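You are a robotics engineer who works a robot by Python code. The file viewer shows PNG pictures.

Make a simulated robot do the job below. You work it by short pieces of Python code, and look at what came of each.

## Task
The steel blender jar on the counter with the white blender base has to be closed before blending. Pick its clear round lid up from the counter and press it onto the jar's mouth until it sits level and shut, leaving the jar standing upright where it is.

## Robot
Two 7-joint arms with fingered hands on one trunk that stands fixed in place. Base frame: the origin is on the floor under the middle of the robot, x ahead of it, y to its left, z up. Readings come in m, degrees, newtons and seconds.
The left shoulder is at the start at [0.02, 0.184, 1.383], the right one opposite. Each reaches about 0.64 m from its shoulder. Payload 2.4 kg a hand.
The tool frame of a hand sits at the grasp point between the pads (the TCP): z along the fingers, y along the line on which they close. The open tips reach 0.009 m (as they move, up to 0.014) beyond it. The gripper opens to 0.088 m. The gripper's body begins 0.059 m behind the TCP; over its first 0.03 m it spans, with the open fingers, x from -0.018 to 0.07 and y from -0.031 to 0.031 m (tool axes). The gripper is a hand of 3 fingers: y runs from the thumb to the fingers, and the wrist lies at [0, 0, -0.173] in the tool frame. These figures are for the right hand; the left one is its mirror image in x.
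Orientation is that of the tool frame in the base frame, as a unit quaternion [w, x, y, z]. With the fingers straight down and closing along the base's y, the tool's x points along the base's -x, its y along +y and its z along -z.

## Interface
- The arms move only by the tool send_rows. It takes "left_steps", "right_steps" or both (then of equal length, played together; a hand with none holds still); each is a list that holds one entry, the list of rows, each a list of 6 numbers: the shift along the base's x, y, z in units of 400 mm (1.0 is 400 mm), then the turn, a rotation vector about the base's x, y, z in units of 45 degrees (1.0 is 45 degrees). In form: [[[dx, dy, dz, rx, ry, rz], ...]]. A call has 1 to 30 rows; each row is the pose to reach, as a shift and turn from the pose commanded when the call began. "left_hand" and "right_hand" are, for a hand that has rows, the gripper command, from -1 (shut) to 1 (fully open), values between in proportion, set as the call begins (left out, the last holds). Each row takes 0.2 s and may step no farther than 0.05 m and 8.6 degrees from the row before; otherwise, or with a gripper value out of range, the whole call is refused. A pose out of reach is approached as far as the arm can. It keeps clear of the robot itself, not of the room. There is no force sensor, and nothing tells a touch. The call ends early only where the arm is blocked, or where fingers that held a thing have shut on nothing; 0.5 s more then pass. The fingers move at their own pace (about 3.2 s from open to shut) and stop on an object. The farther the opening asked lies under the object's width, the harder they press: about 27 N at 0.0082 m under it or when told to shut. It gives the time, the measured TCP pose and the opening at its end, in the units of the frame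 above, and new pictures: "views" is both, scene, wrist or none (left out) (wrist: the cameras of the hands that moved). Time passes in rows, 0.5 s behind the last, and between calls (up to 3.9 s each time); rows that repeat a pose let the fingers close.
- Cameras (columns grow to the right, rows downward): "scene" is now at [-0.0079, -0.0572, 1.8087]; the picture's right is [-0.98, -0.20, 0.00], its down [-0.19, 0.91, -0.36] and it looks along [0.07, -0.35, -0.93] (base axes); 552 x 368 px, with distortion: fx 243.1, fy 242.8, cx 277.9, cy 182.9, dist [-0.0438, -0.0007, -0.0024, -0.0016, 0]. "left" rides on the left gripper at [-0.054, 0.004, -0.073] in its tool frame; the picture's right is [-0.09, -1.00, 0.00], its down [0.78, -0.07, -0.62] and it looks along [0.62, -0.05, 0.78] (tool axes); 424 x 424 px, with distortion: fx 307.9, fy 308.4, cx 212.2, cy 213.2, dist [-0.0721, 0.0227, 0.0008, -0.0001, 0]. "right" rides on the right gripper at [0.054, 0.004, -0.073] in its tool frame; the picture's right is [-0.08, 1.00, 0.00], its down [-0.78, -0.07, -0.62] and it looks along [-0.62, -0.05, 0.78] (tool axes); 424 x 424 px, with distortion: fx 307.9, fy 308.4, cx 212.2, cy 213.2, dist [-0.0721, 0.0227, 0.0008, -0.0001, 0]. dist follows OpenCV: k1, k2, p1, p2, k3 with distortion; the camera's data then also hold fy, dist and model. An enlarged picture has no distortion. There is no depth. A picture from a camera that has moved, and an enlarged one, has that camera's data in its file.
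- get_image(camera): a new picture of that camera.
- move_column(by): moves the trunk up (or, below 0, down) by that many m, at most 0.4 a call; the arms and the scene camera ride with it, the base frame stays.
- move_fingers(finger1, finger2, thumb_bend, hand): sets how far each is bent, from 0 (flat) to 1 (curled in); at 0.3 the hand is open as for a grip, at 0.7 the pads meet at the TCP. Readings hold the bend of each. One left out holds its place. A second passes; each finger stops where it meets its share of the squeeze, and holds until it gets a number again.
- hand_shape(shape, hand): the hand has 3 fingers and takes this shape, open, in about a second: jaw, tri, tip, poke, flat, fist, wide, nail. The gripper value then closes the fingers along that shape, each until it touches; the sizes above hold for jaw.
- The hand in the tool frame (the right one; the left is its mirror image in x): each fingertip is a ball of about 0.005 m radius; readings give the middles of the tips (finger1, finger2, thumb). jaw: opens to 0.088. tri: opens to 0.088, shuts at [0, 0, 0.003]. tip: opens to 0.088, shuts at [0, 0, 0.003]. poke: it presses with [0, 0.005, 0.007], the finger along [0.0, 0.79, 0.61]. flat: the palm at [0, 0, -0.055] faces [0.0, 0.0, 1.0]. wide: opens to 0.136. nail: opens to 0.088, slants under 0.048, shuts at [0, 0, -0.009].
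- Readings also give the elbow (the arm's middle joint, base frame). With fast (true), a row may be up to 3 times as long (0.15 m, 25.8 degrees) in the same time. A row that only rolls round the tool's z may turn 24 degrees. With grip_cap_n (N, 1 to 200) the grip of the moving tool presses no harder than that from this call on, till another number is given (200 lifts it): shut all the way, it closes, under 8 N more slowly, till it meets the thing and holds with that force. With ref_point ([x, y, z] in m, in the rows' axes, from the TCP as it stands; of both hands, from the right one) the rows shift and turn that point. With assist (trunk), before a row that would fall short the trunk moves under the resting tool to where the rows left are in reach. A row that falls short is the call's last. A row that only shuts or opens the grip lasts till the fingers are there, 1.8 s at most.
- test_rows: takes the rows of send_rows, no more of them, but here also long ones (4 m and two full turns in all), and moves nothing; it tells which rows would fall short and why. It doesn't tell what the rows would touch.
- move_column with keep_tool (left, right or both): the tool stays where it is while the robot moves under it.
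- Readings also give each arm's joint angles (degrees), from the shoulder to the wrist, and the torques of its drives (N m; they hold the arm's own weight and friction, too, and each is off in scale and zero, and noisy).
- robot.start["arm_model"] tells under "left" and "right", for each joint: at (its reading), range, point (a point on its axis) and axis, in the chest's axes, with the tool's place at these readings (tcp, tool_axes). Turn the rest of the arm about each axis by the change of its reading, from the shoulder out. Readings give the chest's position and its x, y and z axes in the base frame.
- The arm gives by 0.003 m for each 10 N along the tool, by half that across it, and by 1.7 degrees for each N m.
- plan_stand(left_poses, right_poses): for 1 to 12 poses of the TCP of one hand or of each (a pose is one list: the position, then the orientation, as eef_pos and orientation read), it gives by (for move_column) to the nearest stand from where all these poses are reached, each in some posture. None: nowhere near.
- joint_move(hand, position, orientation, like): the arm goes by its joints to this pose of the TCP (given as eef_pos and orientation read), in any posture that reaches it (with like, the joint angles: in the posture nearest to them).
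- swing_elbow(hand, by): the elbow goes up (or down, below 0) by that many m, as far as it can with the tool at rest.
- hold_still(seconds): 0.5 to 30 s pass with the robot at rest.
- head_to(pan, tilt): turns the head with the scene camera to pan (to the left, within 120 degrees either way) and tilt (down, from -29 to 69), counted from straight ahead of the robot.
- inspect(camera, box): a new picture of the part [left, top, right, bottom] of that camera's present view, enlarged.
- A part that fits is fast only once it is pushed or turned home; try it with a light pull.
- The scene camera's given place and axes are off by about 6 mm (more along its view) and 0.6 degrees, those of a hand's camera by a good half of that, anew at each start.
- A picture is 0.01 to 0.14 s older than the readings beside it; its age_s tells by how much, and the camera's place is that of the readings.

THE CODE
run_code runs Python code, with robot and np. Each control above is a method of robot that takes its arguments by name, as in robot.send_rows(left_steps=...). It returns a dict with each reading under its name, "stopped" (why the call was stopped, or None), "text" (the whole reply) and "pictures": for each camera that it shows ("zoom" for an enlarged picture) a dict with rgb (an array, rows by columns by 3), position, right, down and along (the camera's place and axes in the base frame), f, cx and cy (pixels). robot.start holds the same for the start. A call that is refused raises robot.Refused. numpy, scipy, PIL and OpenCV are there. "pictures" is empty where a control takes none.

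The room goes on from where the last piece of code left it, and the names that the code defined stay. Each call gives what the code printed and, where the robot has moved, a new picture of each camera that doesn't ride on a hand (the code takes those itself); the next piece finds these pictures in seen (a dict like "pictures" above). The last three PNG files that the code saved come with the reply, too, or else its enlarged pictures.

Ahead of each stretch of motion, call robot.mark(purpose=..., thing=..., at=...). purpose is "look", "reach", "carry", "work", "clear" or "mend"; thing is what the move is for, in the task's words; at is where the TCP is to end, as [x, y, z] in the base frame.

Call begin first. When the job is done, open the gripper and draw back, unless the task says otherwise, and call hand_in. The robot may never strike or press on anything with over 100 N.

Request:
begin()

```text
The code runs in /workdir/runs/start0.
clock: 0.0
left_eef_pos: [0.2762, -0.0043, 1.1632]
left_orientation: [0.001, 0.0, 1.0, 0.0]
left_opening: 0.0879
left_shape: jaw
left_bend: [0.3, 0.3, 0.3]
left_fingertips: [[-0.008, 0.0494, 0.0033], [0.0076, 0.0491, 0.0042], [-0.0001, -0.0494, 0.0031]]
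left_joint angles: [110.7, 4.7, 57.2, 105.2, 104.9, 56.0, -0.1]
left_joint torques: [7.01, 0.65, 2.74, -0.71, 0.02, 0.07, 0.08]
left_elbow: [0.2477, 0.1813, 1.4551]
right_eef_pos: [0.0264, -0.466, 1.1443]
right_orientation: [0.0, 0.0, 1.0, 0.0]
right_opening: 0.0883
right_shape: jaw
right_bend: [0.3, 0.3, 0.3]
right_fingertips: [[0.0076, 0.0495, 0.0034], [-0.0083, 0.0489, 0.004], [-0.0001, -0.0497, 0.0028]]
right_joint angles: [118.7, 41.4, -75.3, 115.8, -97.0, 50.7, -61.8]
right_joint torques: [2.59, -2.8, -2.22, -0.2, -0.01, -0.01, 0.01]
right_elbow: [0.1664, -0.359, 1.4541]
trunk travel left (down, up): [-0.596, 0.234]
chest position: [0.0002, 0.0003, 1.3823]
chest axes: [[1.0, 0.0002, -0.0002], [-0.0002, 1.0, 0.0002], [0.0002, -0.0002, 1.0]]
head pan, tilt: [-78.3, 68.8]
at 0 s; pictures: scene
```

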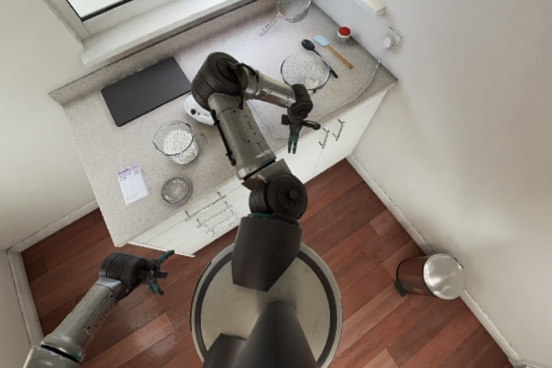

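```python
import json
from PIL import Image
s=robot.start
print({k:v for k,v in s.items() if k not in('pictures','text')})
p=s['pictures']['scene']
print({k:v for k,v in p.items() if k!='rgb'})
Image.fromarray(p['rgb']).resize((1656,1104),Image.LANCZOS).save('a.png')
r=robot.inspect(camera='scene',box=[110,70,260,220])
z=r['pictures']['zoom'];print({k:v for k,v in z.items() if k!='rgb'},z['rgb'].shape)
Image.fromarray(z['rgb']).save('b.png')
```

```text
{'stopped': None, 'clock': 0.0, 'left_eef_pos': [0.2762, -0.0043, 1.1632], 'left_orientation': [0.001, 0.0, 1.0, 0.0], 'left_opening': 0.0879, 'left_shape': 'jaw', 'left_bend': [0.3, 0.3, 0.3], 'left_fingertips': [[-0.008, 0.0494, 0.0033], [0.0076, 0.0491, 0.0042], [-0.0001, -0.0494, 0.0031]], 'left_joint angles': [110.7, 4.7, 57.2, 105.2, 104.9, 56.0, -0.1], 'left_joint torques': [7.01, 0.65, 2.74, -0.71, 0.02, 0.07, 0.08], 'left_elbow': [0.2477, 0.1813, 1.4551], 'right_eef_pos': [0.0264, -0.466, 1.1443], 'right_orientation': [0.0, 0.0, 1.0, 0.0], 'right_opening': 0.0883, 'right_shape': 'jaw', 'right_bend': [0.3, 0.3, 0.3], 'right_fingertips': [[0.0076, 0.0495, 0.0034], [-0.0083, 0.0489, 0.004], [-0.0001, -0.0497, 0.0028]], 'right_joint angles': [118.7, 41.4, -75.3, 115.8, -97.0, 50.7, -61.8], 'right_joint torques': [2.59, -2.8, -2.22, -0.2, -0.01, -0.01, 0.01], 'right_elbow': [0.1664, -0.359, 1.4541], 'trunk travel left (down, up)': [-0.596, 0.234], 'chest position': [0.0002, 0.0003, 1.3823], 'chest axes': [[1.0, 0.0002, -0.0002], [-0.0002, 1.0, 0.0002], [0.0002, -0.0002, 1.0]], 'head pan, tilt': [-78.3, 68.8], 'arm_model': {'left': {'at': [110.72, 4.66, 57.16, 105.24, 104.9, 56.02, -0.11], 'range': [[-66.0, 170.0], [-23.0, 147.0], [-147.0, 147.0], [2.0, 144.0], [-164.0, 164.0], [-115.0, 115.0], [-172.0, 172.0]], 'point':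 [[0.0197, 0.1234, 0.0002], [0.0197, 0.1845, 0.0002], [0.0866, 0.1904, 0.0255], [0.2494, 0.1821, 0.0719], [0.2748, 0.1197, 0.0381], [0.2751, -0.0048, -0.0458], [0.2751, -0.0048, -0.1008]], 'axis': [[0.0, -1.0, 0.0002], [-0.354, 0.0002, 0.9352], [-0.9321, -0.0813, -0.3528], [0.2562, 0.5404, -0.8014], [-0.0018, 0.8294, 0.5587], [1.0, 0.002, 0.0002], [-0.0002, 0.0002, 1.0]], 'slides': [False, False, False, False, False, False, False], 'tcp': [0.2751, -0.0048, -0.2189], 'tool_axes': [[-1.0, -0.0001, -0.0002], [-0.0001, 1.0, -0.0002], [0.0002, -0.0002, -1.0]]}, 'right': {'at': [118.73, 41.39, -75.31, 115.83, -96.96, 50.65, -61.83], 'range': [[-66.0, 170.0], [-23.0, 147.0], [-147.0, 147.0], [2.0, 144.0], [-164.0, 164.0], [-115.0, 115.0], [-172.0, 172.0]], 'point': [[0.0197, -0.123, 0.0003], [0.0197, -0.1841, 0.0003], [0.0669, -0.2315, 0.0262], [0.1656, -0.3612, 0.0727], [0.1279, -0.4109, 0.0304], [0.0256, -0.4658, -0.0648], [0.0256, -0.4658, -0.1198]], 'axis': [[0.0, -1.0, 0.0002], [0.4808, -0.0001, -0.8768], [0.6578, -0.6611, 0.3609], [0.6122, 0.1902, -0.7675], [-0.6816, -0.3652, -0.6341], [0.4721, -0.8815, 0.0002], [0.0002, -0.0001, -1.0]], 'slides': [False, False, False, False, False, False, False], 'tcp': [0.0256, -0.4658, -0.2379], 'tool_axes': [[-1.0, -0.0001, -0.0002], [-0.0001, 1.0, -0.0001], [0.0002, -0.0001, -1.0]]}}}
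{'position': array([-0.0079, -0.0572,  1.8087]), 'right': array([-9.792e-01, -2.029e-01,  2.000e-04]), 'down': array([-0.1892,  0.9127, -0.3622]), 'along': array([ 0.0733, -0.3547, -0.9321]), 'f': 243.1, 'cx': 277.9, 'cy': 182.9, 'fy': 242.8, 'dist': array([-0.0438, -0.0007, -0.0024, -0.0016,  0.    ]), 'model': 'radial', 'age_s': 0.105}
{'position': array([-0.0079, -0.0572,  1.8087]), 'right': array([-9.792e-01, -2.029e-01,  2.000e-04]), 'down': array([-0.1892,  0.9127, -0.3622]), 'along': array([ 0.0733, -0.3547, -0.9321]), 'f': 587.6, 'cx': 505.9, 'cy': 279.8, 'age_s': 0.105} (372, 552, 3)
at 0 s; pictures: a.png, b.png
```

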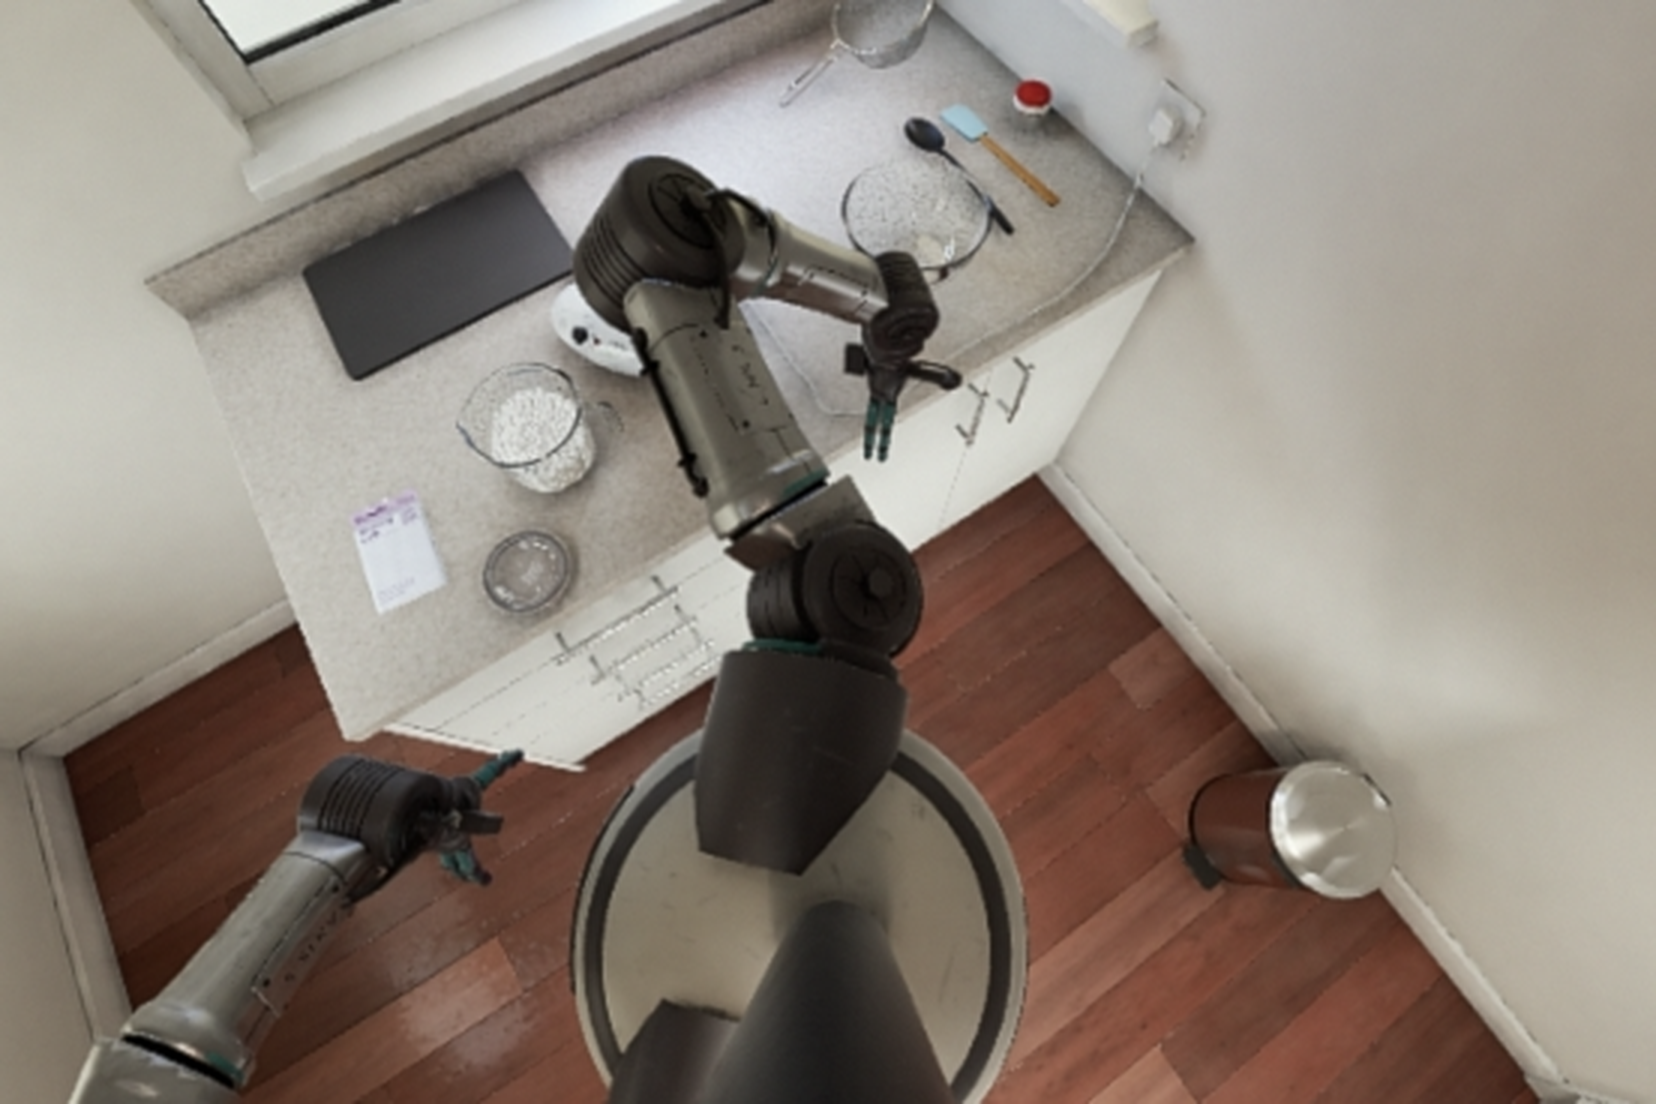

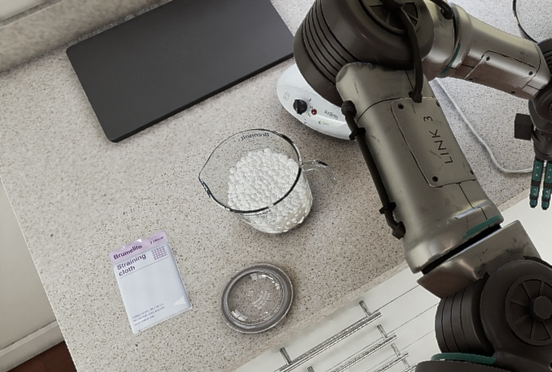

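```python
def info(z): return {k:(np.round(v,4).tolist() if isinstance(v,np.ndarray) else v) for k,v in z.items() if k!='rgb'}
r=robot.get_image(camera='right'); R0=r['pictures']['right']; print(info(R0))
Image.fromarray(R0['rgb']).resize((848,848),Image.LANCZOS).save('a.png')
r=robot.get_image(camera='left'); L0=r['pictures']['left']; print(info(L0))
Image.fromarray(L0['rgb']).resize((848,848),Image.LANCZOS).save('b.png')
r=robot.inspect(camera='scene',box=[146,170,206,210]); Z0=r['pictures']['zoom'];print(info(Z0))
Image.fromarray(Z0['rgb']).resize((1104,736),Image.LANCZOS).save('c.png')
```

```text
{'position': [-0.0268, -0.4614, 1.2182], 'right': [0.0841, 0.9964, -0.0006], 'down': [0.7812, -0.0656, 0.6208], 'along': [0.6186, -0.0528, -0.7839], 'f': 307.9, 'cx': 212.2, 'cy': 213.2, 'fy': 308.4, 'dist': [-0.0721, 0.0227, 0.0008, -0.0001, 0.0], 'model': 'radial', 'age_s': 0.084}
{'position': [0.3286, 0.0002, 1.2369], 'right': [0.0853, -0.9964, -0.002], 'down': [-0.7813, -0.0681, 0.6204], 'along': [-0.6184, -0.0513, -0.7843], 'f': 307.9, 'cx': 212.2, 'cy': 213.2, 'fy': 308.4, 'dist': [-0.0721, 0.0227, 0.0008, -0.0001, 0.0], 'model': 'radial', 'age_s': 0.087}
{'position': [-0.0079, -0.0572, 1.8087], 'right': [-0.9792, -0.2029, 0.0002], 'down': [-0.1892, 0.9127, -0.3622], 'along': [0.0733, -0.3547, -0.9321], 'f': 2186.7, 'cx': 1200.2, 'cy': 119.8, 'age_s': 0.105}
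at 0 s; pictures: a.png, b.png, c.png
```

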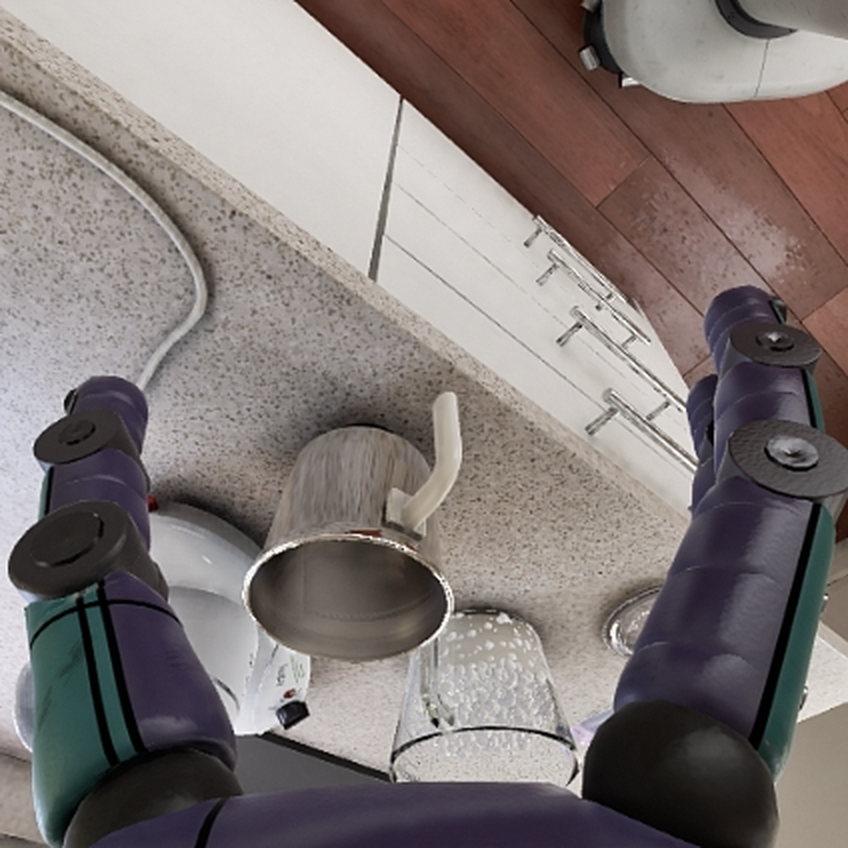

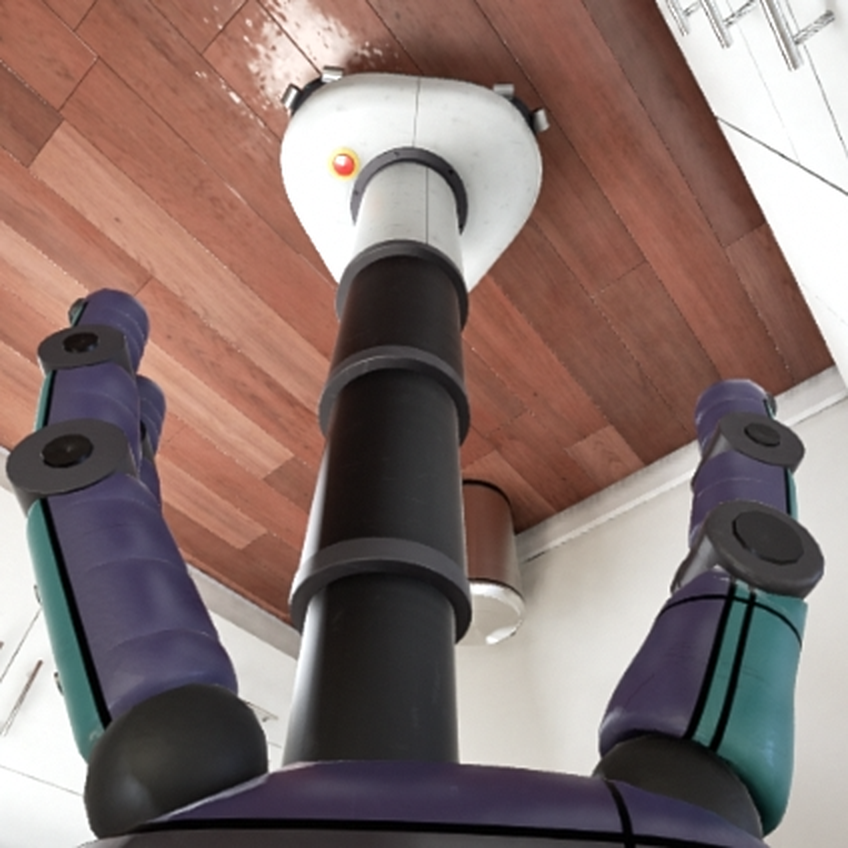

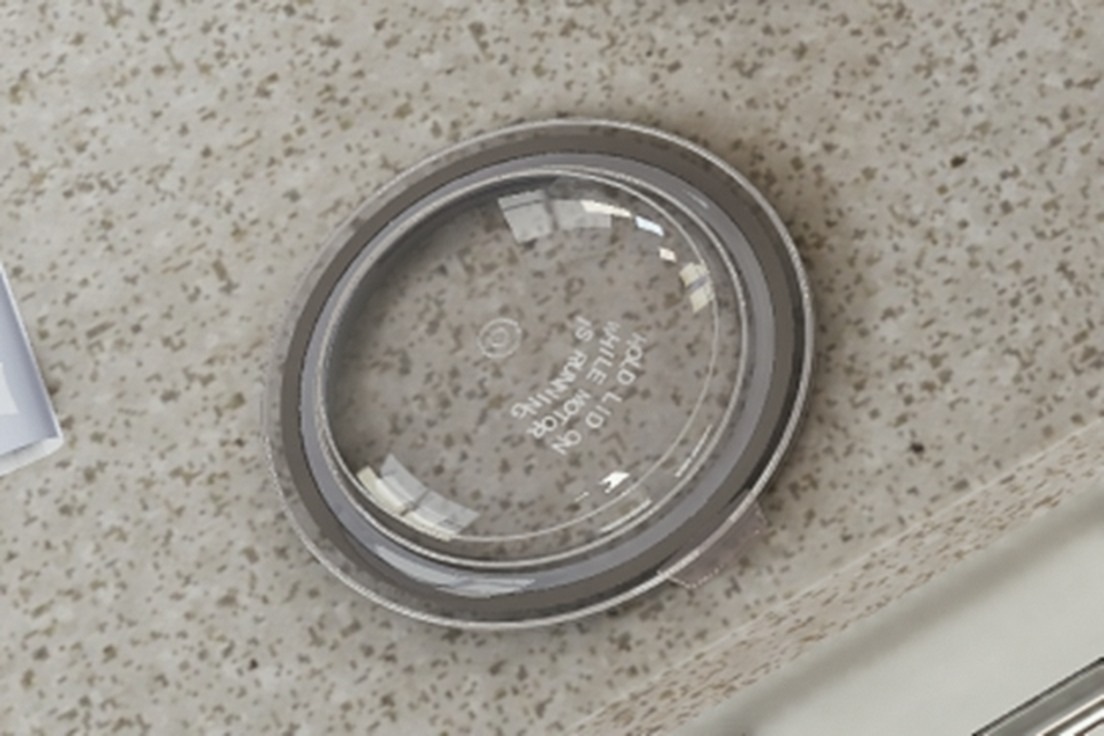

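```python
import cv2
from scipy.spatial.transform import Rotation as Rot
from scipy.optimize import least_squares
def ray(p,u,v):
    f=p['f'];fy=p.get('fy',f)
    if p.get('dist') is not None:
        K=np.array([[f,0,p['cx']],[0,fy,p['cy']],[0,0,1.]])
        x,y=cv2.undistortPoints(np.array([[[u,v]]],float),K,np.array(p['dist'],float))[0,0]
    else: x,y=(u-p['cx'])/f,(v-p['cy'])/fy
    d=np.array(p['right'])*x+np.array(p['down'])*y+np.array(p['along'])
    return np.array(p['position']),d/np.linalg.norm(d)
def proj(p,P):
    P=np.atleast_2d(P)-np.array(p['position'])
    c=np.stack([P@p['right'],P@p['down'],P@p['along']],1)
    f=p['f'];fy=p.get('fy',f)
    K=np.array([[f,0,p['cx']],[0,fy,p['cy']],[0,0,1.]])
    d=np.array(p['dist'],float) if p.get('dist') is not None else np.zeros(5)
    return cv2.projectPoints(c,np.zeros(3),np.zeros(3),K,d)[0][:,0]
def onz(p,u,v,z):
    o,d=ray(p,u,v); return o+d*(z-o[2])/d[2]
def tri(*obs):
    A=np.zeros((3,3));b=np.zeros(3);rs=[]
    for p,u,v in obs:
        o,d=ray(p,u,v);M=np.eye(3)-np.outer(d,d);A+=M;b+=M@o;rs.append((o,M))
    X=np.linalg.solve(A,b)
    return X,[np.linalg.norm(M@(X-o)) for o,M in rs]
def zoom(cam,box,name,k=2):
    z=robot.inspect(camera=cam,box=box)['pictures']['zoom']
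    h,w=z['rgb'].shape[:2]
    Image.fromarray(z['rgb']).resize((w*k,h*k),Image.LANCZOS).save(name)
    print(name,w,h,info(z))
    return z
S0=s['pictures']['scene']
Zj=zoom('right',[110,185,260,335],'a.png')
Zl=zoom('right',[280,275,350,345],'b.png')
Zb=zoom('scene',[170,85,230,125],'c.png')
```

```text
a.png 424 424 {'position': [-0.0268, -0.4614, 1.2182], 'right': [0.0841, 0.9964, -0.0006], 'down': [0.7812, -0.0656, 0.6208], 'along': [0.6186, -0.0528, -0.7839], 'f': 856.5, 'cx': 289.2, 'cy': 79.3, 'age_s': 0.084}
b.png 424 424 {'position': [-0.0268, -0.4614, 1.2182], 'right': [0.0841, 0.9964, -0.0006], 'down': [0.7812, -0.0656, 0.6208], 'along': [0.6186, -0.0528, -0.7839], 'f': 1786.0, 'cx': -395.8, 'cy': -359.2, 'age_s': 0.084}
c.png 552 372 {'position': [-0.0079, -0.0572, 1.8087], 'right': [-0.9792, -0.2029, 0.0002], 'down': [-0.1892, 0.9127, -0.3622], 'along': [0.0733, -0.3547, -0.9321], 'f': 2196.5, 'cx': 985.7, 'cy': 895.9, 'age_s': 0.105}
at 0 s; pictures: a.png, b.png, c.png
```

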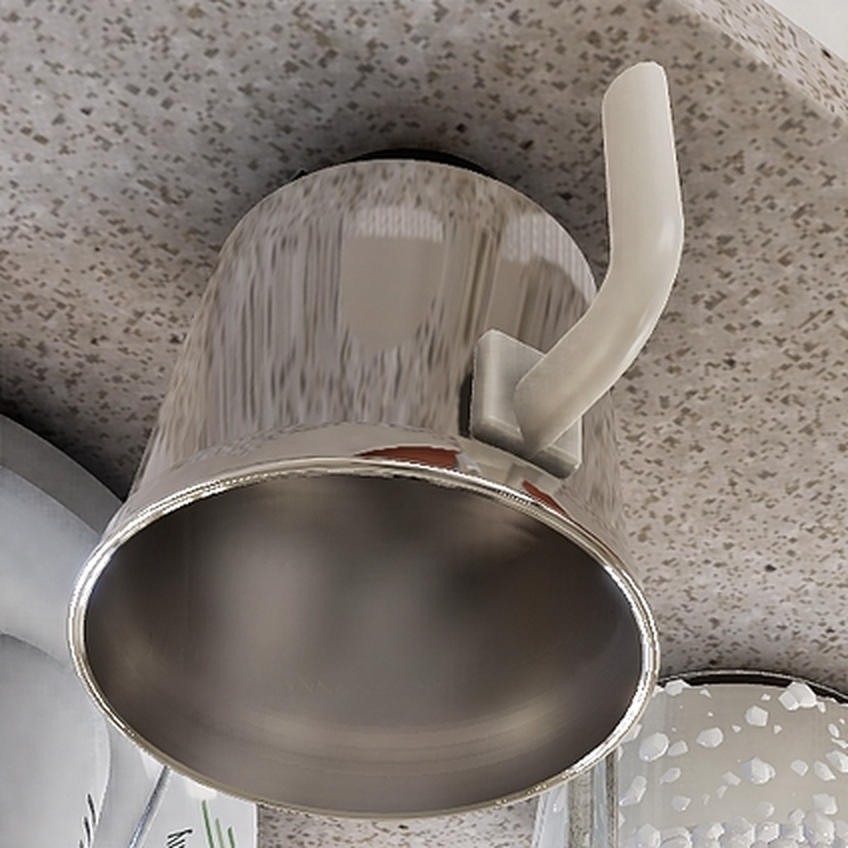

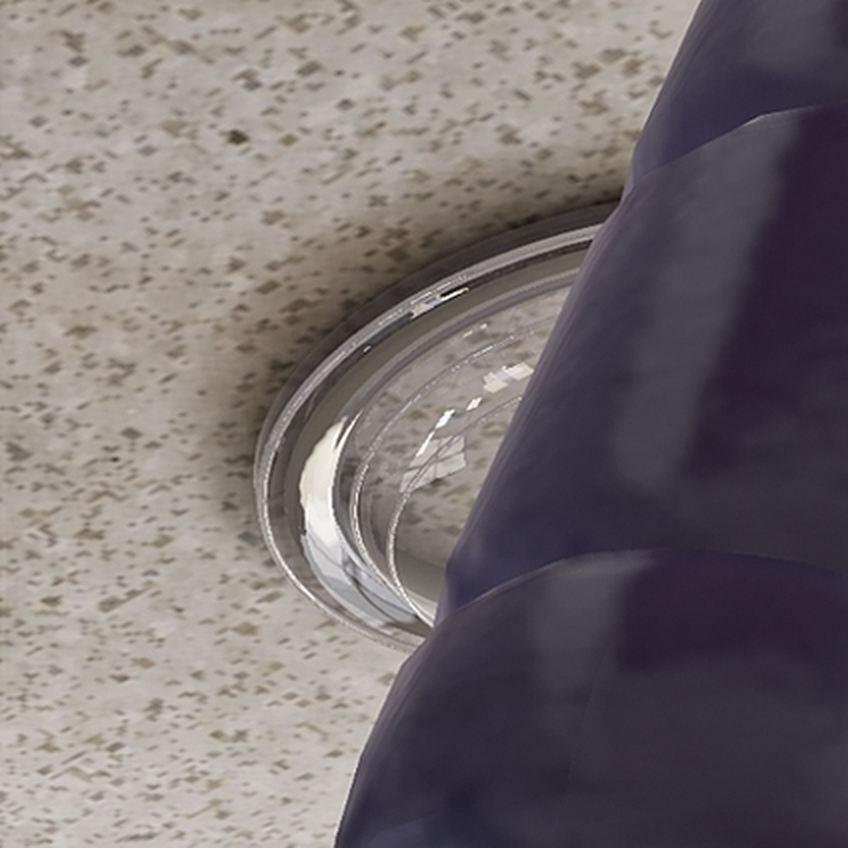

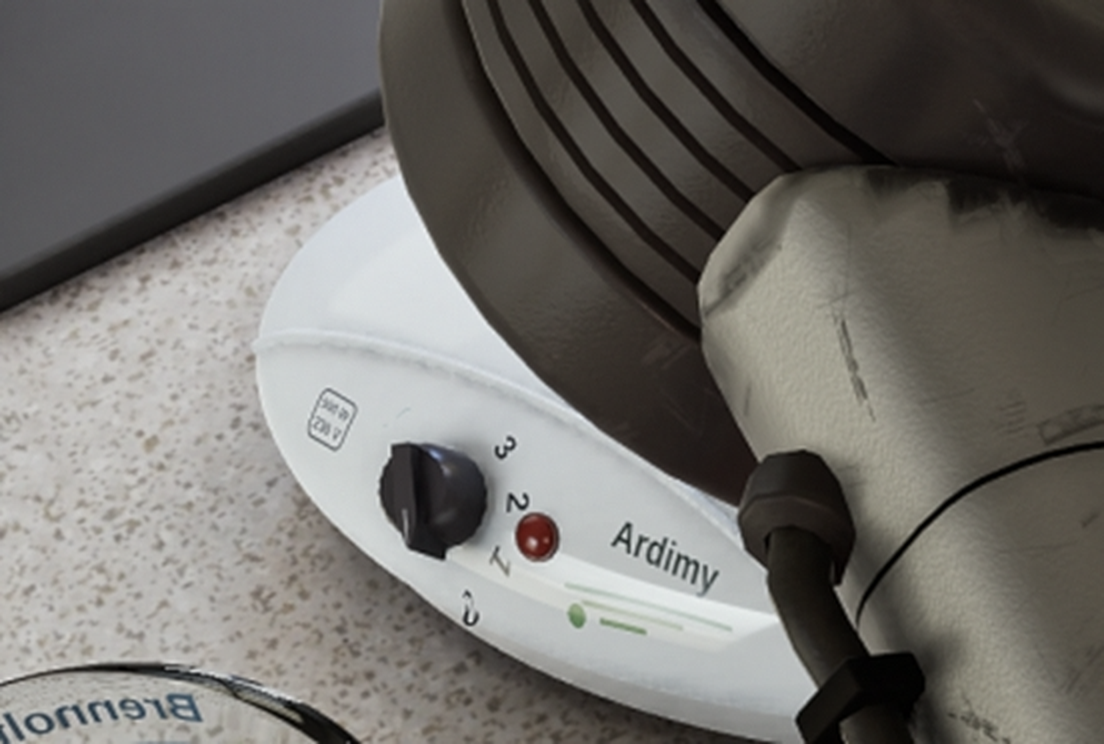

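```python
print(Z0['rgb'].shape)
h0=Z0['rgb'].shape[0]; ky=h0/736
for a in [(958,161),(916,449)]:
    print(tri((Z0,a[0]/2,a[1]*ky),(Zl,237/2,136/2)))
def ortho(p,x0,x1,y0,y1,z,res=0.0005):
    xs=np.arange(x0,x1,res);ys=np.arange(y1,y0,-res)
    X,Y=np.meshgrid(xs,ys)
    P=np.stack([X.ravel(),Y.ravel(),np.full(X.size,z)],1)-np.array(p['position'])
    c=np.stack([P@p['right'],P@p['down'],P@p['along']],1)
    x=c[:,0]/c[:,2];y=c[:,1]/c[:,2]
    if p.get('dist') is not None:
        k1,k2,p1,p2,k3=p['dist'];r2=x*x+y*y;rad=1+k1*r2+k2*r2*r2
        x,y=x*rad+2*p1*x*y+p2*(r2+2*x*x),y*rad+p1*(r2+2*y*y)+2*p2*x*y
    u=(x*p['f']+p['cx']).reshape(X.shape).astype(np.float32);v=(y*p.get('fy',p['f'])+p['cy']).reshape(X.shape).astype(np.float32)
    return cv2.remap(p['rgb'],u,v,cv2.INTER_LINEAR)
for z in (0.85,0.9): print(onz(Z0,270,187,z), onz(Zj,190,75,z))
```

```text
(372, 552, 3)
(array([ 0.38213827, -0.35375888,  0.9049524 ]), [np.float64(2.6913713054365456e-05), np.float64(2.6913713054321553e-05)])
(array([ 0.40592489, -0.32180414,  0.8638102 ]), [np.float64(0.028752175333707965), np.float64(0.02875217533370807)])
[ 0.48402116 -0.30145958  0.85      ] [ 0.25624061 -0.53994551  0.85      ]
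[ 0.45836552 -0.28872048  0.9       ] [ 0.21780489 -0.52927937  0.9       ]
at 0 s; pictures: none, as the robot has not moved
```

```python
def fitc(P):
    P=np.array(P)[:,:2];A=np.c_[2*P,np.ones(len(P))];b=(P**2).sum(1)
    c=np.linalg.lstsq(A,b,rcond=None)[0];r=np.sqrt(c[2]+c[0]**2+c[1]**2)
    return c[:2],r,np.abs(np.linalg.norm(P-c[:2],axis=1)-r).max()
lidrim=[(590,119),(700,146),(780,220),(815,330),(790,440),(720,535),(620,602),(500,629),(380,600),(295,530),(264,430),(285,325),(350,220),(460,145)]
for z in (0.905,0.915,0.925): print(z,fitc([onz(Z0,u/2,v*ky,z) for u,v in lidrim]))
lr2=[(590,228),(500,255),(420,292),(350,338),(295,395),(262,455),(258,510),(280,565),(330,615),(400,650)]
for z in (0.905,0.915,0.925): print(z,fitc([onz(Zl,u/2,v/2,z) for u,v in lr2]))
jr=[(68,625),(90,560),(150,503),(230,470),(330,457),(430,466),(530,502),(610,562),(655,640),(655,690),(620,748),(550,792),(450,817),(350,818),(250,800),(160,762),(95,700)]
for z in (1.0,1.02,1.04,1.06,1.08): print(z,fitc([onz(Zj,u/2,v/2,z) for u,v in jr]))
jb=[(222,245),(250,207),(300,177),(350,163),(410,159),(470,170),(530,200),(575,243),(595,280)]
for z in (0.905,0.92,0.935,0.95): print('bot',z,fitc([onz(Zj,u/2,v/2,z) for u,v in jb]))
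Z1=zoom('scene',[156,172,196,210],'a.png',3)
Z2=zoom('right',[295,285,335,335],'b.png',2)
```

```text
0.905 (array([ 0.45587941, -0.28785277]), np.float64(0.05953702952140851), np.float64(0.0009310972980118154))
0.915 (array([ 0.45074741, -0.28530045]), np.float64(0.058878215429103105), np.float64(0.0009207941299441413))
0.925 (array([ 0.4456154 , -0.28274813]), np.float64(0.058219401336804685), np.float64(0.0009104909618845719))
0.905 (array([ 0.46422255, -0.28194412]), np.float64(0.061007400977783656), np.float64(0.00035740086643443886))
0.915 (array([ 0.44854495, -0.28767387]), np.float64(0.05905952738334689), np.float64(0.00034598959994261436))
0.925 (array([ 0.43286734, -0.29340363]), np.float64(0.05711165378890832), np.float64(0.0003345783334544397))
1.0 (array([ 0.27628016, -0.53226947]), np.float64(0.06241540746868663), np.float64(0.00178482325189349))
1.02 (array([ 0.24850012, -0.52577365]), np.float64(0.05669447186202609), np.float64(0.0016212280867357667))
1.04 (array([ 0.22072009, -0.51927782]), np.float64(0.050973536255358595), np.float64(0.0014576329215714653))
1.06 (array([ 0.19294006, -0.51278199]), np.float64(0.04525260064869559), np.float64(0.0012940377564112232))
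1.08 (array([ 0.16516003, -0.50628616]), np.float64(0.03953166504203271), np.float64(0.0011304425912497529))
bot 0.905 (array([ 0.26510135, -0.52989062]), np.float64(0.048413674368980995), np.float64(0.0002710946142988474))
bot 0.92 (array([ 0.2511214 , -0.52661042]), np.float64(0.04609501180341707), np.float64(0.0002581111557568086))
bot 0.935 (array([ 0.23714146, -0.52333022]), np.float64(0.043776349237855075), np.float64(0.00024512769721943273))
bot 0.95 (array([ 0.22316151, -0.52005002]), np.float64(0.04145768667229735), np.float64(0.00023214423868535283))
a.png 552 372 {'position': [-0.0079, -0.0572, 1.8087], 'right': [-0.9792, -0.2029, 0.0002], 'down': [-0.1892, 0.9127, -0.3622], 'along': [0.0733, -0.3547, -0.9321], 'f': 2350.5, 'cx': 1268.1, 'cy': 105.2, 'age_s': 0.105}
b.png 424 424 {'position': [-0.0268, -0.4614, 1.2182], 'right': [0.0841, 0.9964, -0.0006], 'down': [0.7812, -0.0656, 0.6208], 'along': [0.6186, -0.0528, -0.7839], 'f': 2518.6, 'cx': -642.8, 'cy': -591.0, 'age_s': 0.084}
at 0 s; pictures: a.png, b.png
```

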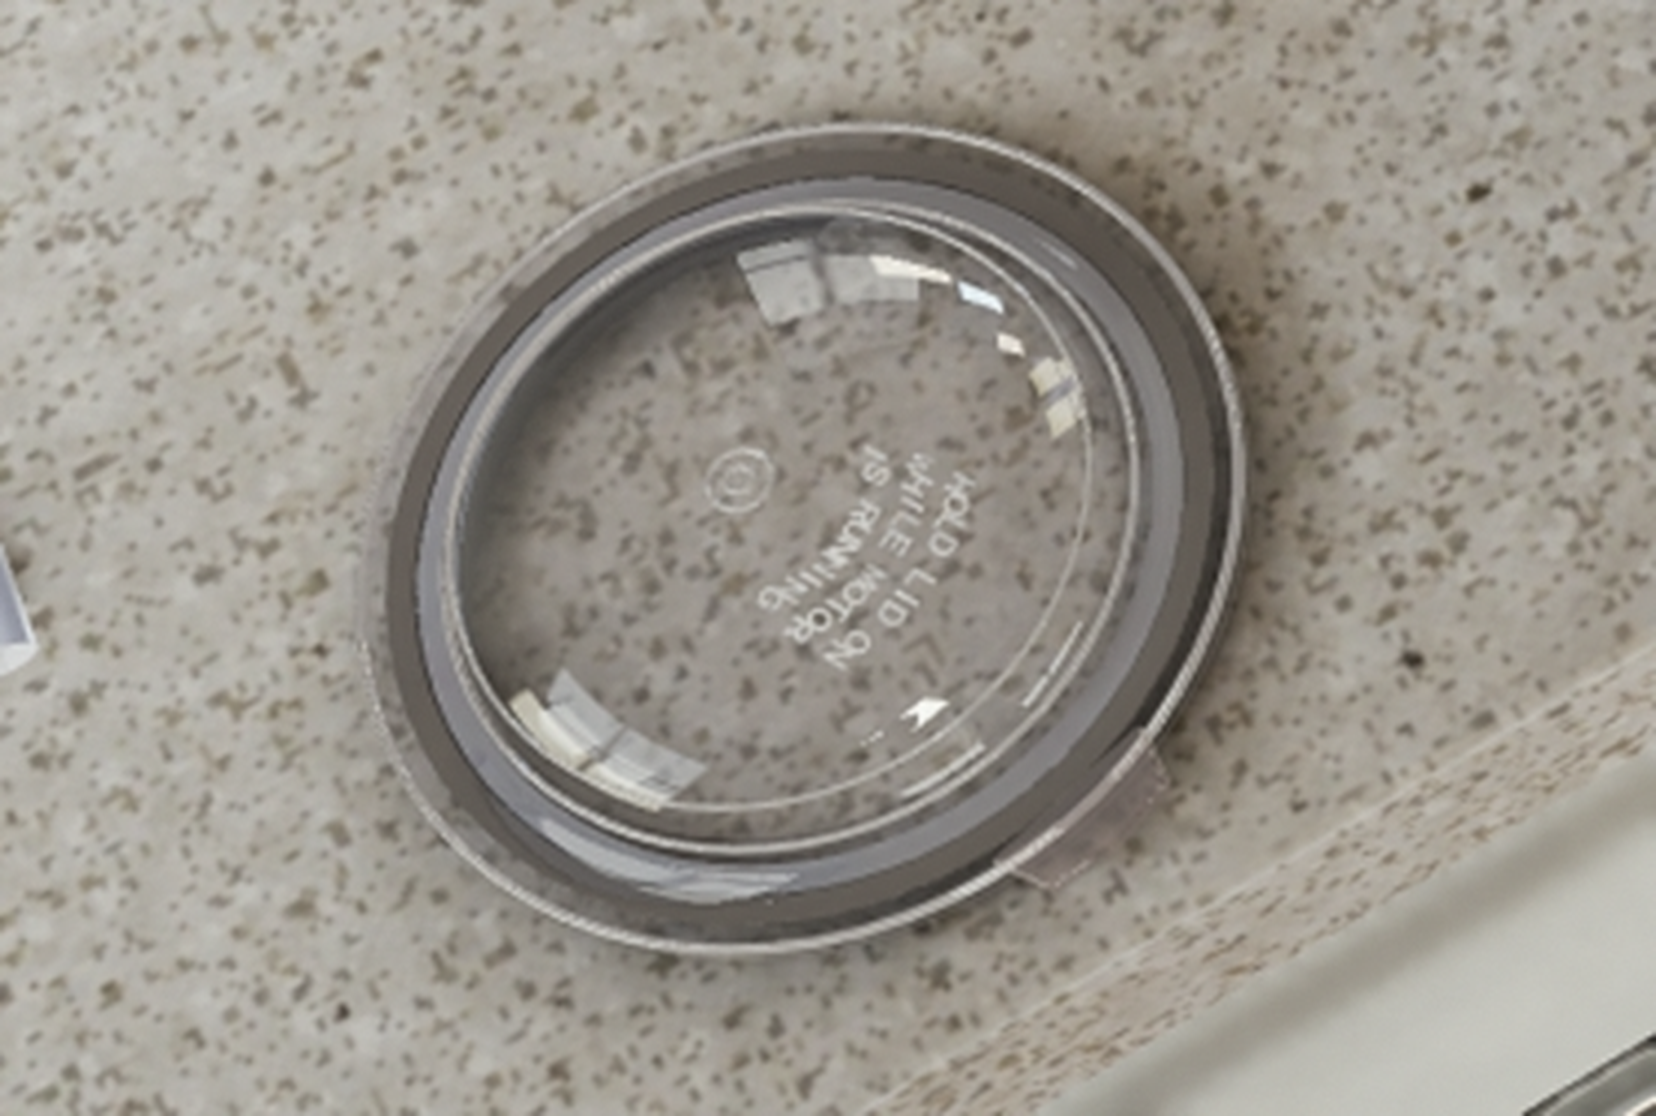

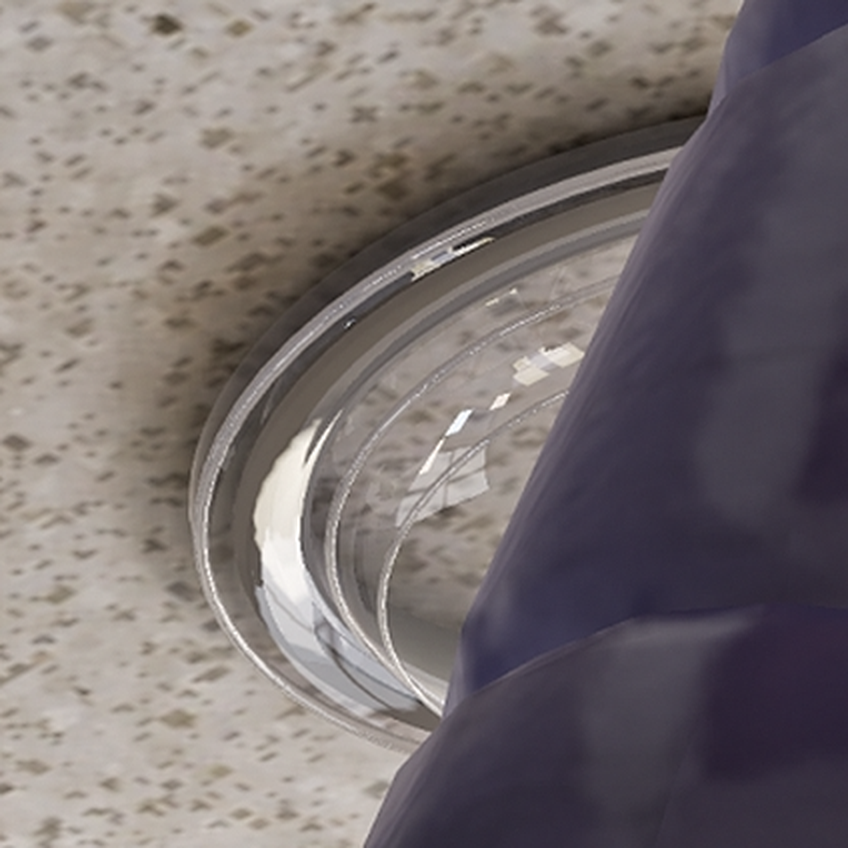

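```python
C=np.array([0.4507,-0.2853])
def zr(p,pts,k,C):
    def res(x): return [np.linalg.norm(onz(p,u/k,v/k,x[0])[:2]-C)-x[1] for u,v in pts]
    r=least_squares(res,[0.92,0.05]);return np.round(r.x,4),np.abs(r.fun).max().round(4)
o,d=ray(Z1,740/3,480/3);t=((C-o[:2])@d[:2])/(d[:2]@d[:2]);print('apex',o+t*d)
print('ring1',zr(Z1,[(850,203),(1000,245),(1100,350),(1135,480),(1100,630),(1000,760),(870,835),(740,853),(600,815),(490,715),(447,600)],3,C))
print('ring2',zr(Z1,[(820,210),(950,245),(1050,330),(1090,450),(1060,600),(970,720),(850,790),(720,810),(600,785),(500,700),(457,580),(490,430),(600,295)],3,C))
print('gasket',zr(Z1,[(880,148),(1050,195),(1170,310),(1215,470),(1175,650),(1050,810),(880,905),(720,922),(560,880),(440,770),(388,620),(420,430),(530,280),(700,175)],3,C))
Cw=np.array([0.4485,-0.2877])
print('w bottom',zr(Z2,[(700,118),(550,160),(400,232),(280,330),(210,420),(190,500)],2,Cw))
print('w rim',zr(Z2,[(660,160),(540,195),(400,262),(290,350),(220,450),(205,530),(240,640),(330,720)],2,Cw))
print('w ring1',zr(Z2,[(600,280),(500,325),(400,400),(345,480),(333,550),(360,630)],2,Cw))
print('w ring2',zr(Z2,[(555,395),(480,440),(420,500),(385,580),(390,650),(430,705)],2,Cw))
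for uv in [(1000,862),(1050,888),(1172,795),(1148,735)]:
    P=onz(Z1,uv[0]/3,uv[1]/3,0.915);q=P[:2]-C;print('tab',P,np.linalg.norm(q),np.degrees(np.arctan2(q[1],q[0])))
print('counter corners',onz(S0,345/3,738/3,0.905),onz(S0,1195/3,240/3,0.905))
print('jug',onz(S0,548/3,450/3,0.905),[onz(S0,521/3,415/3,z) for z in (1.0,1.03,1.05)])
print('handle',[onz(Zj,650/2,280/2,z) for z in (0.98,1.0)])
q=[0,0,1,0]
print(robot.plan_stand(right_poses=[[0.451,-0.285,0.905]+q,[0.451,-0.285,0.98]+q,[0.245,-0.525,1.07]+q,[0.245,-0.525,1.01]+q])['text'])
```

```text
apex [ 0.45094461 -0.28480687  0.93573324]
ring1 (array([0.918 , 0.0457]), np.float64(0.0011))
ring2 (array([0.9242, 0.0419]), np.float64(0.0007))
gasket (array([0.9161, 0.0552]), np.float64(0.0007))
w bottom (array([0.9121, 0.0585]), np.float64(0.0006))
w rim (array([0.9153, 0.0584]), np.float64(0.0006))
w ring1 (array([0.9175, 0.0455]), np.float64(0.0003))
w ring2 (array([0.9247, 0.0422]), np.float64(0.0003))
tab [ 0.40910552 -0.24639874  0.915     ] 0.05695092812003636 136.9162832811219
tab [ 0.40142554 -0.24434569  0.915     ] 0.06407205277350896 140.2684380026942
tab [ 0.38997721 -0.25980311  0.915     ] 0.06585855106797817 157.2229533260891
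tab [ 0.39589422 -0.26708784  0.915     ] 0.05775254765292384 161.61816541168307
counter corners [ 0.60106615 -0.03237675  0.905     ] [-0.40433865 -1.04793171  0.905     ]
jug [ 0.4880064  -0.46537942  0.905     ] [array([ 0.48814644, -0.46409156,  1.        ]), array([ 0.46974482, -0.44899728,  1.03      ]), array([ 0.45747707, -0.43893443,  1.05      ])]
handle [array([ 0.1912958 , -0.46648687,  0.98      ]), array([ 0.17298381, -0.46605976,  1.        ])]
by: None
at 0 s; pictures: scene
```

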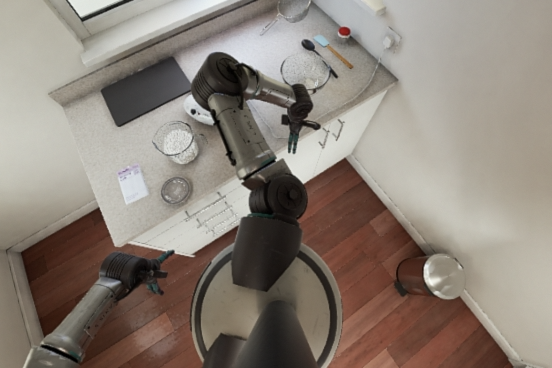

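```python
AM=s['arm_model']['right']
def fk(qd,chest=np.array([0,0,1.3823]),all=False):
    R=np.eye(3);t=np.zeros(3);pts=[]
    for i in range(7):
        p=np.array(AM['point'][i]);a=np.array(AM['axis'][i]);a/=np.linalg.norm(a)
        pts.append(R@p+t+chest)
        Ri=Rot.from_rotvec(a*np.radians(qd[i]-AM['at'][i])).as_matrix()
        t=t+R@(p-Ri@p);R=R@Ri
    P=R@np.array(AM['tcp'])+t+chest;T=R@np.array(AM['tool_axes']).T
    return (P,T,pts) if all else (P,T)
pts=np.array(AM['point']);print(np.linalg.norm(pts[3]-pts[1]),np.linalg.norm(pts[5]-pts[3]))
for e in (2,10,20,30,40,60):
    qq=list(AM['at']);qq[3]=e;pp=fk(qq,all=True)[2];print(e,np.linalg.norm(pp[5]-pp[1]))
def quat(R): x,y,z,w=R.as_quat();return [float(w),float(x),float(y),float(z)]
Rd=Rot.from_quat([0,1,0,0])
def Ry(yaw): return Rot.from_euler('z',yaw,degrees=True)*Rd
for P in ([0.451,-0.285,0.905],[0.451,-0.285,0.98],[0.245,-0.525,1.07],[0.245,-0.525,1.01]):
    print(P,robot.plan_stand(right_poses=[P+q])['text'])
```

```text
0.2406096008059529 0.22236773596904744
2 0.46083868832700947
10 0.4628160371754997
20 0.4621217705761453
30 0.4579159894827429
40 0.45023085648438993
60 0.42468387796808776
[0.451, -0.285, 0.905] by: None
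[0.451, -0.285, 0.98] by: None
[0.245, -0.525, 1.07] by: -0.1
[0.245, -0.525, 1.01] by: -0.2
at 0 s; pictures: scene
```

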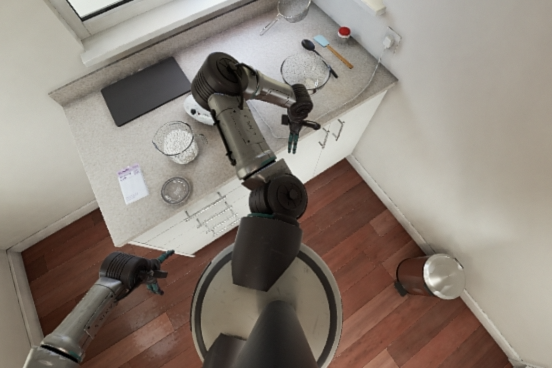

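```python
def Rg(yaw,tilt): return Rot.from_euler('z',yaw,degrees=True)*Rot.from_euler('y',-tilt,degrees=True)*Rd
print(Rg(0,10).as_matrix()[:,2])
for tilt in (0,2,4,6,8,10,15):
    qq=quat(Rg(-13,tilt))
    print(tilt,robot.plan_stand(right_poses=[[0.451,-0.285,0.908]+qq])['text'],robot.plan_stand(right_poses=[[0.451,-0.285,0.908]+qq,[0.451,-0.285,0.96]+qq,[0.245,-0.525,1.07]+quat(Rg(-40,tilt)),[0.245,-0.525,1.01]+quat(Rg(-40,tilt))])['text'])
P0=np.array(s['right_eef_pos'])
def row(P,R,P0,R0): return list((np.array(P)-P0)/0.4)+list(np.degrees((R*R0.inv()).as_rotvec())/45)
print(robot.test_rows(right_steps=[[row([0.3,-0.35,1.14],Rg(-13,0),P0,Rd),row([0.451,-0.285,0.908],Rg(-13,0),P0,Rd)]])['text'])
```

```text
[ 0.17364818  0.         -0.98480775]
0 by: None by: None
2 by: -0.3 by: -0.3
4 by: -0.3 by: -0.3
6 by: -0.3 by: -0.2
8 by: -0.3 by: -0.2
10 by: -0.3 by: -0.2
15 by: -0.3 by: -0.2
right hand would fall short: row 2 (row 2: the arm is stretched; short by 0.088 m and 0.0 degrees; the last pose is in reach with the trunk moved by -0.2 m; with assist the robot looks for a place from which the rows are in reach)
right fingertips at the last pose, as now bent (base frame): [[0.454, -0.235, 0.904], [0.469, -0.239, 0.904], [0.439, -0.334, 0.905]]
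at 0 s; pictures: scene
```

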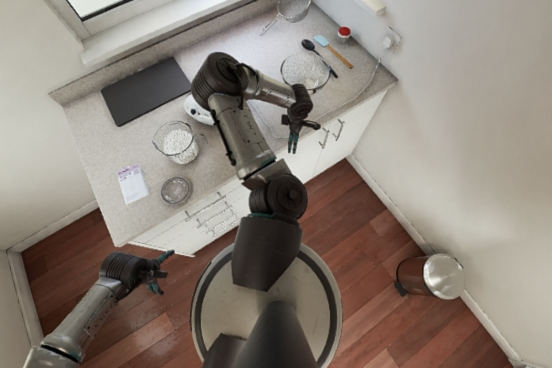

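```python
from scipy.spatial.transform import Slerp
CMD={'P':np.array(s['right_eef_pos']),'R':Rd}
def prof(n):
    t=np.arange(1,n+1)/n; return 0.5-0.5*np.cos(np.pi*t)
def rows_line(P,R,n):
    P0,R0=CMD['P'],CMD['R'];rv=(R*R0.inv()).as_rotvec()
    return [[float(x) for x in list((np.array(P)-P0)*a/0.4)+list(np.degrees(rv*a)/45)] for a in prof(n)]
def show(r):
    for k in ('stopped','clock','right_eef_pos','right_orientation','right_opening','right_bend','right_fingertips','right_joint angles','right_joint torques','right_elbow','chest position'):
        print(k,r.get(k))
def go(P,R,n,**kw):
    r=robot.send_rows(right_steps=[rows_line(P,R,n)],**kw)
    CMD['P']=np.array(P,float);CMD['R']=R;show(r);return r
RG=Rg(-40,0)
T=[0.449,-0.286,1.222]
t=robot.test_rows(right_steps=[rows_line(T,RG,16)]);print(t['text'])
if 'fall short' not in t['text'] or 'no row' in t['text'].lower():
    robot.mark(purpose='reach',thing='clear round lid',at=[0.449,-0.286,0.912])
    r=robot.hand_shape(shape='wide',hand='right');show(r)
    r=go(T,RG,16,views='wrist');W1=r['pictures']['right']
    Image.fromarray(W1['rgb']).resize((848,848),Image.LANCZOS).save('a.png')
```

```text
every row is in reach
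right fingertips at the last pose, as now bent (base frame): [[0.474, -0.243, 1.218], [0.486, -0.254, 1.218], [0.416, -0.324, 1.219]]
stopped None
clock 0.9
right_eef_pos [0.0263, -0.466, 1.1443]
right_orientation [0.0, 0.0, 1.0, 0.0]
right_opening 0.1358
right_bend [0.0, 0.0, 0.0]
right_fingertips [[0.0082, 0.0717, -0.0118], [-0.0078, 0.073, -0.0114], [0.0, -0.0731, -0.0141]]
right_joint angles [118.7, 41.4, -75.3, 115.8, -97.0, 50.7, -61.8]
right_joint torques [2.5, -2.91, -2.21, -0.19, 0.01, -0.04, 0.03]
right_elbow [0.1664, -0.359, 1.4541]
chest position [0.0002, 0.0003, 1.3823]
stopped None
clock 4.7
right_eef_pos [0.4486, -0.2873, 1.2225]
right_orientation [0.001, 0.341, 0.94, 0.0]
right_opening 0.1358
right_bend [0.0, 0.0, 0.0]
right_fingertips [[0.0088, 0.0736, -0.0127], [-0.0085, 0.0728, -0.0132], [-0.0001, -0.0732, -0.0153]]
right_joint angles [102.1, -8.4, -64.7, 50.1, -114.6, 80.1, 93.0]
right_joint torques [7.68, 0.36, -1.93, -0.96, 0.04, -0.03, 0.08]
right_elbow [0.2573, -0.1736, 1.4252]
chest position [0.0004, 0.0004, 1.3823]
at 5 s; pictures: scene, a.png
```

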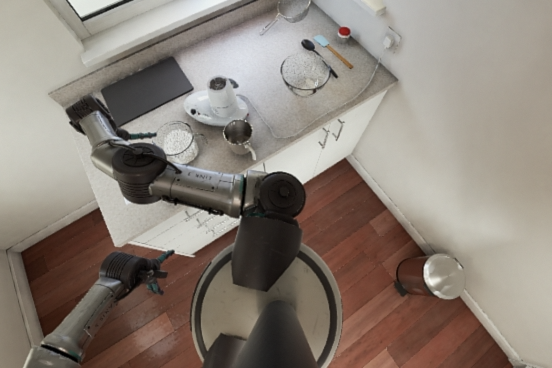

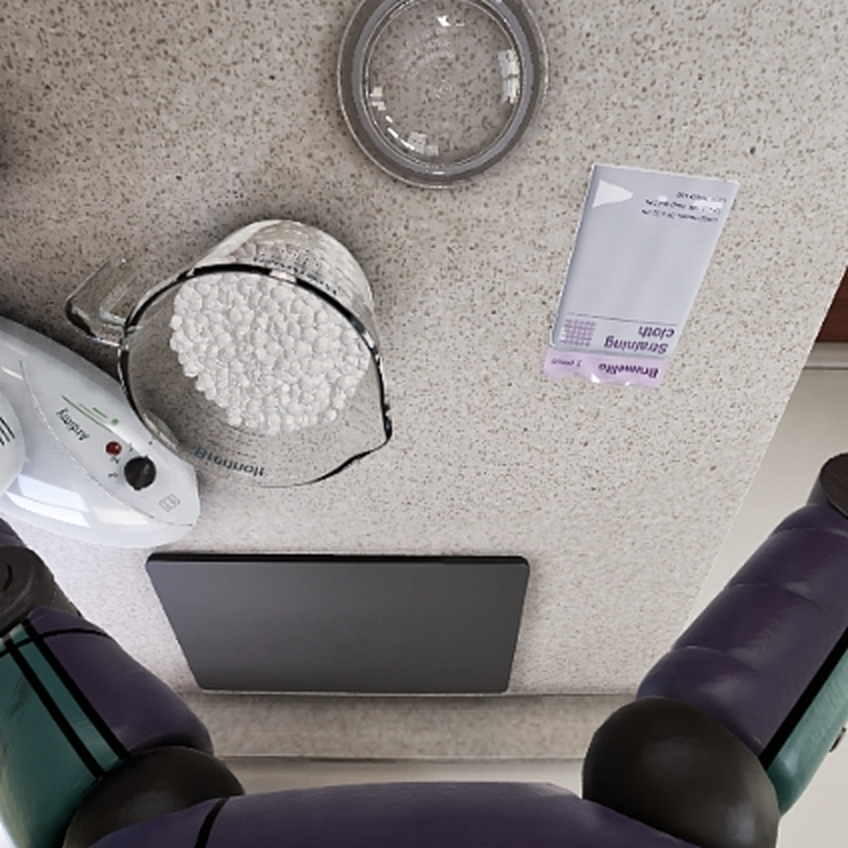

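```python
Zs=zoom('scene',[210,115,270,165],'a.png',3)
Zw=zoom('right',[160,0,285,125],'b.png',2)
Zs2=zoom('scene',[145,65,295,170],'c.png',2)
```

```text
a.png 552 372 {'position': [-0.0077, -0.057, 1.8087], 'right': [-0.9792, -0.2027, 0.0003], 'down': [-0.189, 0.9127, -0.3623], 'along': [0.0731, -0.3548, -0.9321], 'f': 1799.2, 'cx': 557.1, 'cy': 504.9, 'age_s': 0.075}
b.png 424 424 {'position': [0.4105, -0.2477, 1.2958], 'right': [0.7045, 0.7097, -0.0004], 'down': [0.5545, -0.5501, 0.6245], 'along': [0.443, -0.4402, -0.781], 'f': 988.3, 'cx': 177.4, 'cy': 708.4, 'age_s': 0.088}
c.png 552 372 {'position': [-0.0077, -0.057, 1.8087], 'right': [-0.9792, -0.2027, 0.0003], 'down': [-0.189, 0.9127, -0.3623], 'along': [0.0731, -0.3548, -0.9321], 'f': 843.6, 'cx': 480.7, 'cy': 416.9, 'age_s': 0.075}
at 5 s; pictures: a.png, b.png, c.png
```

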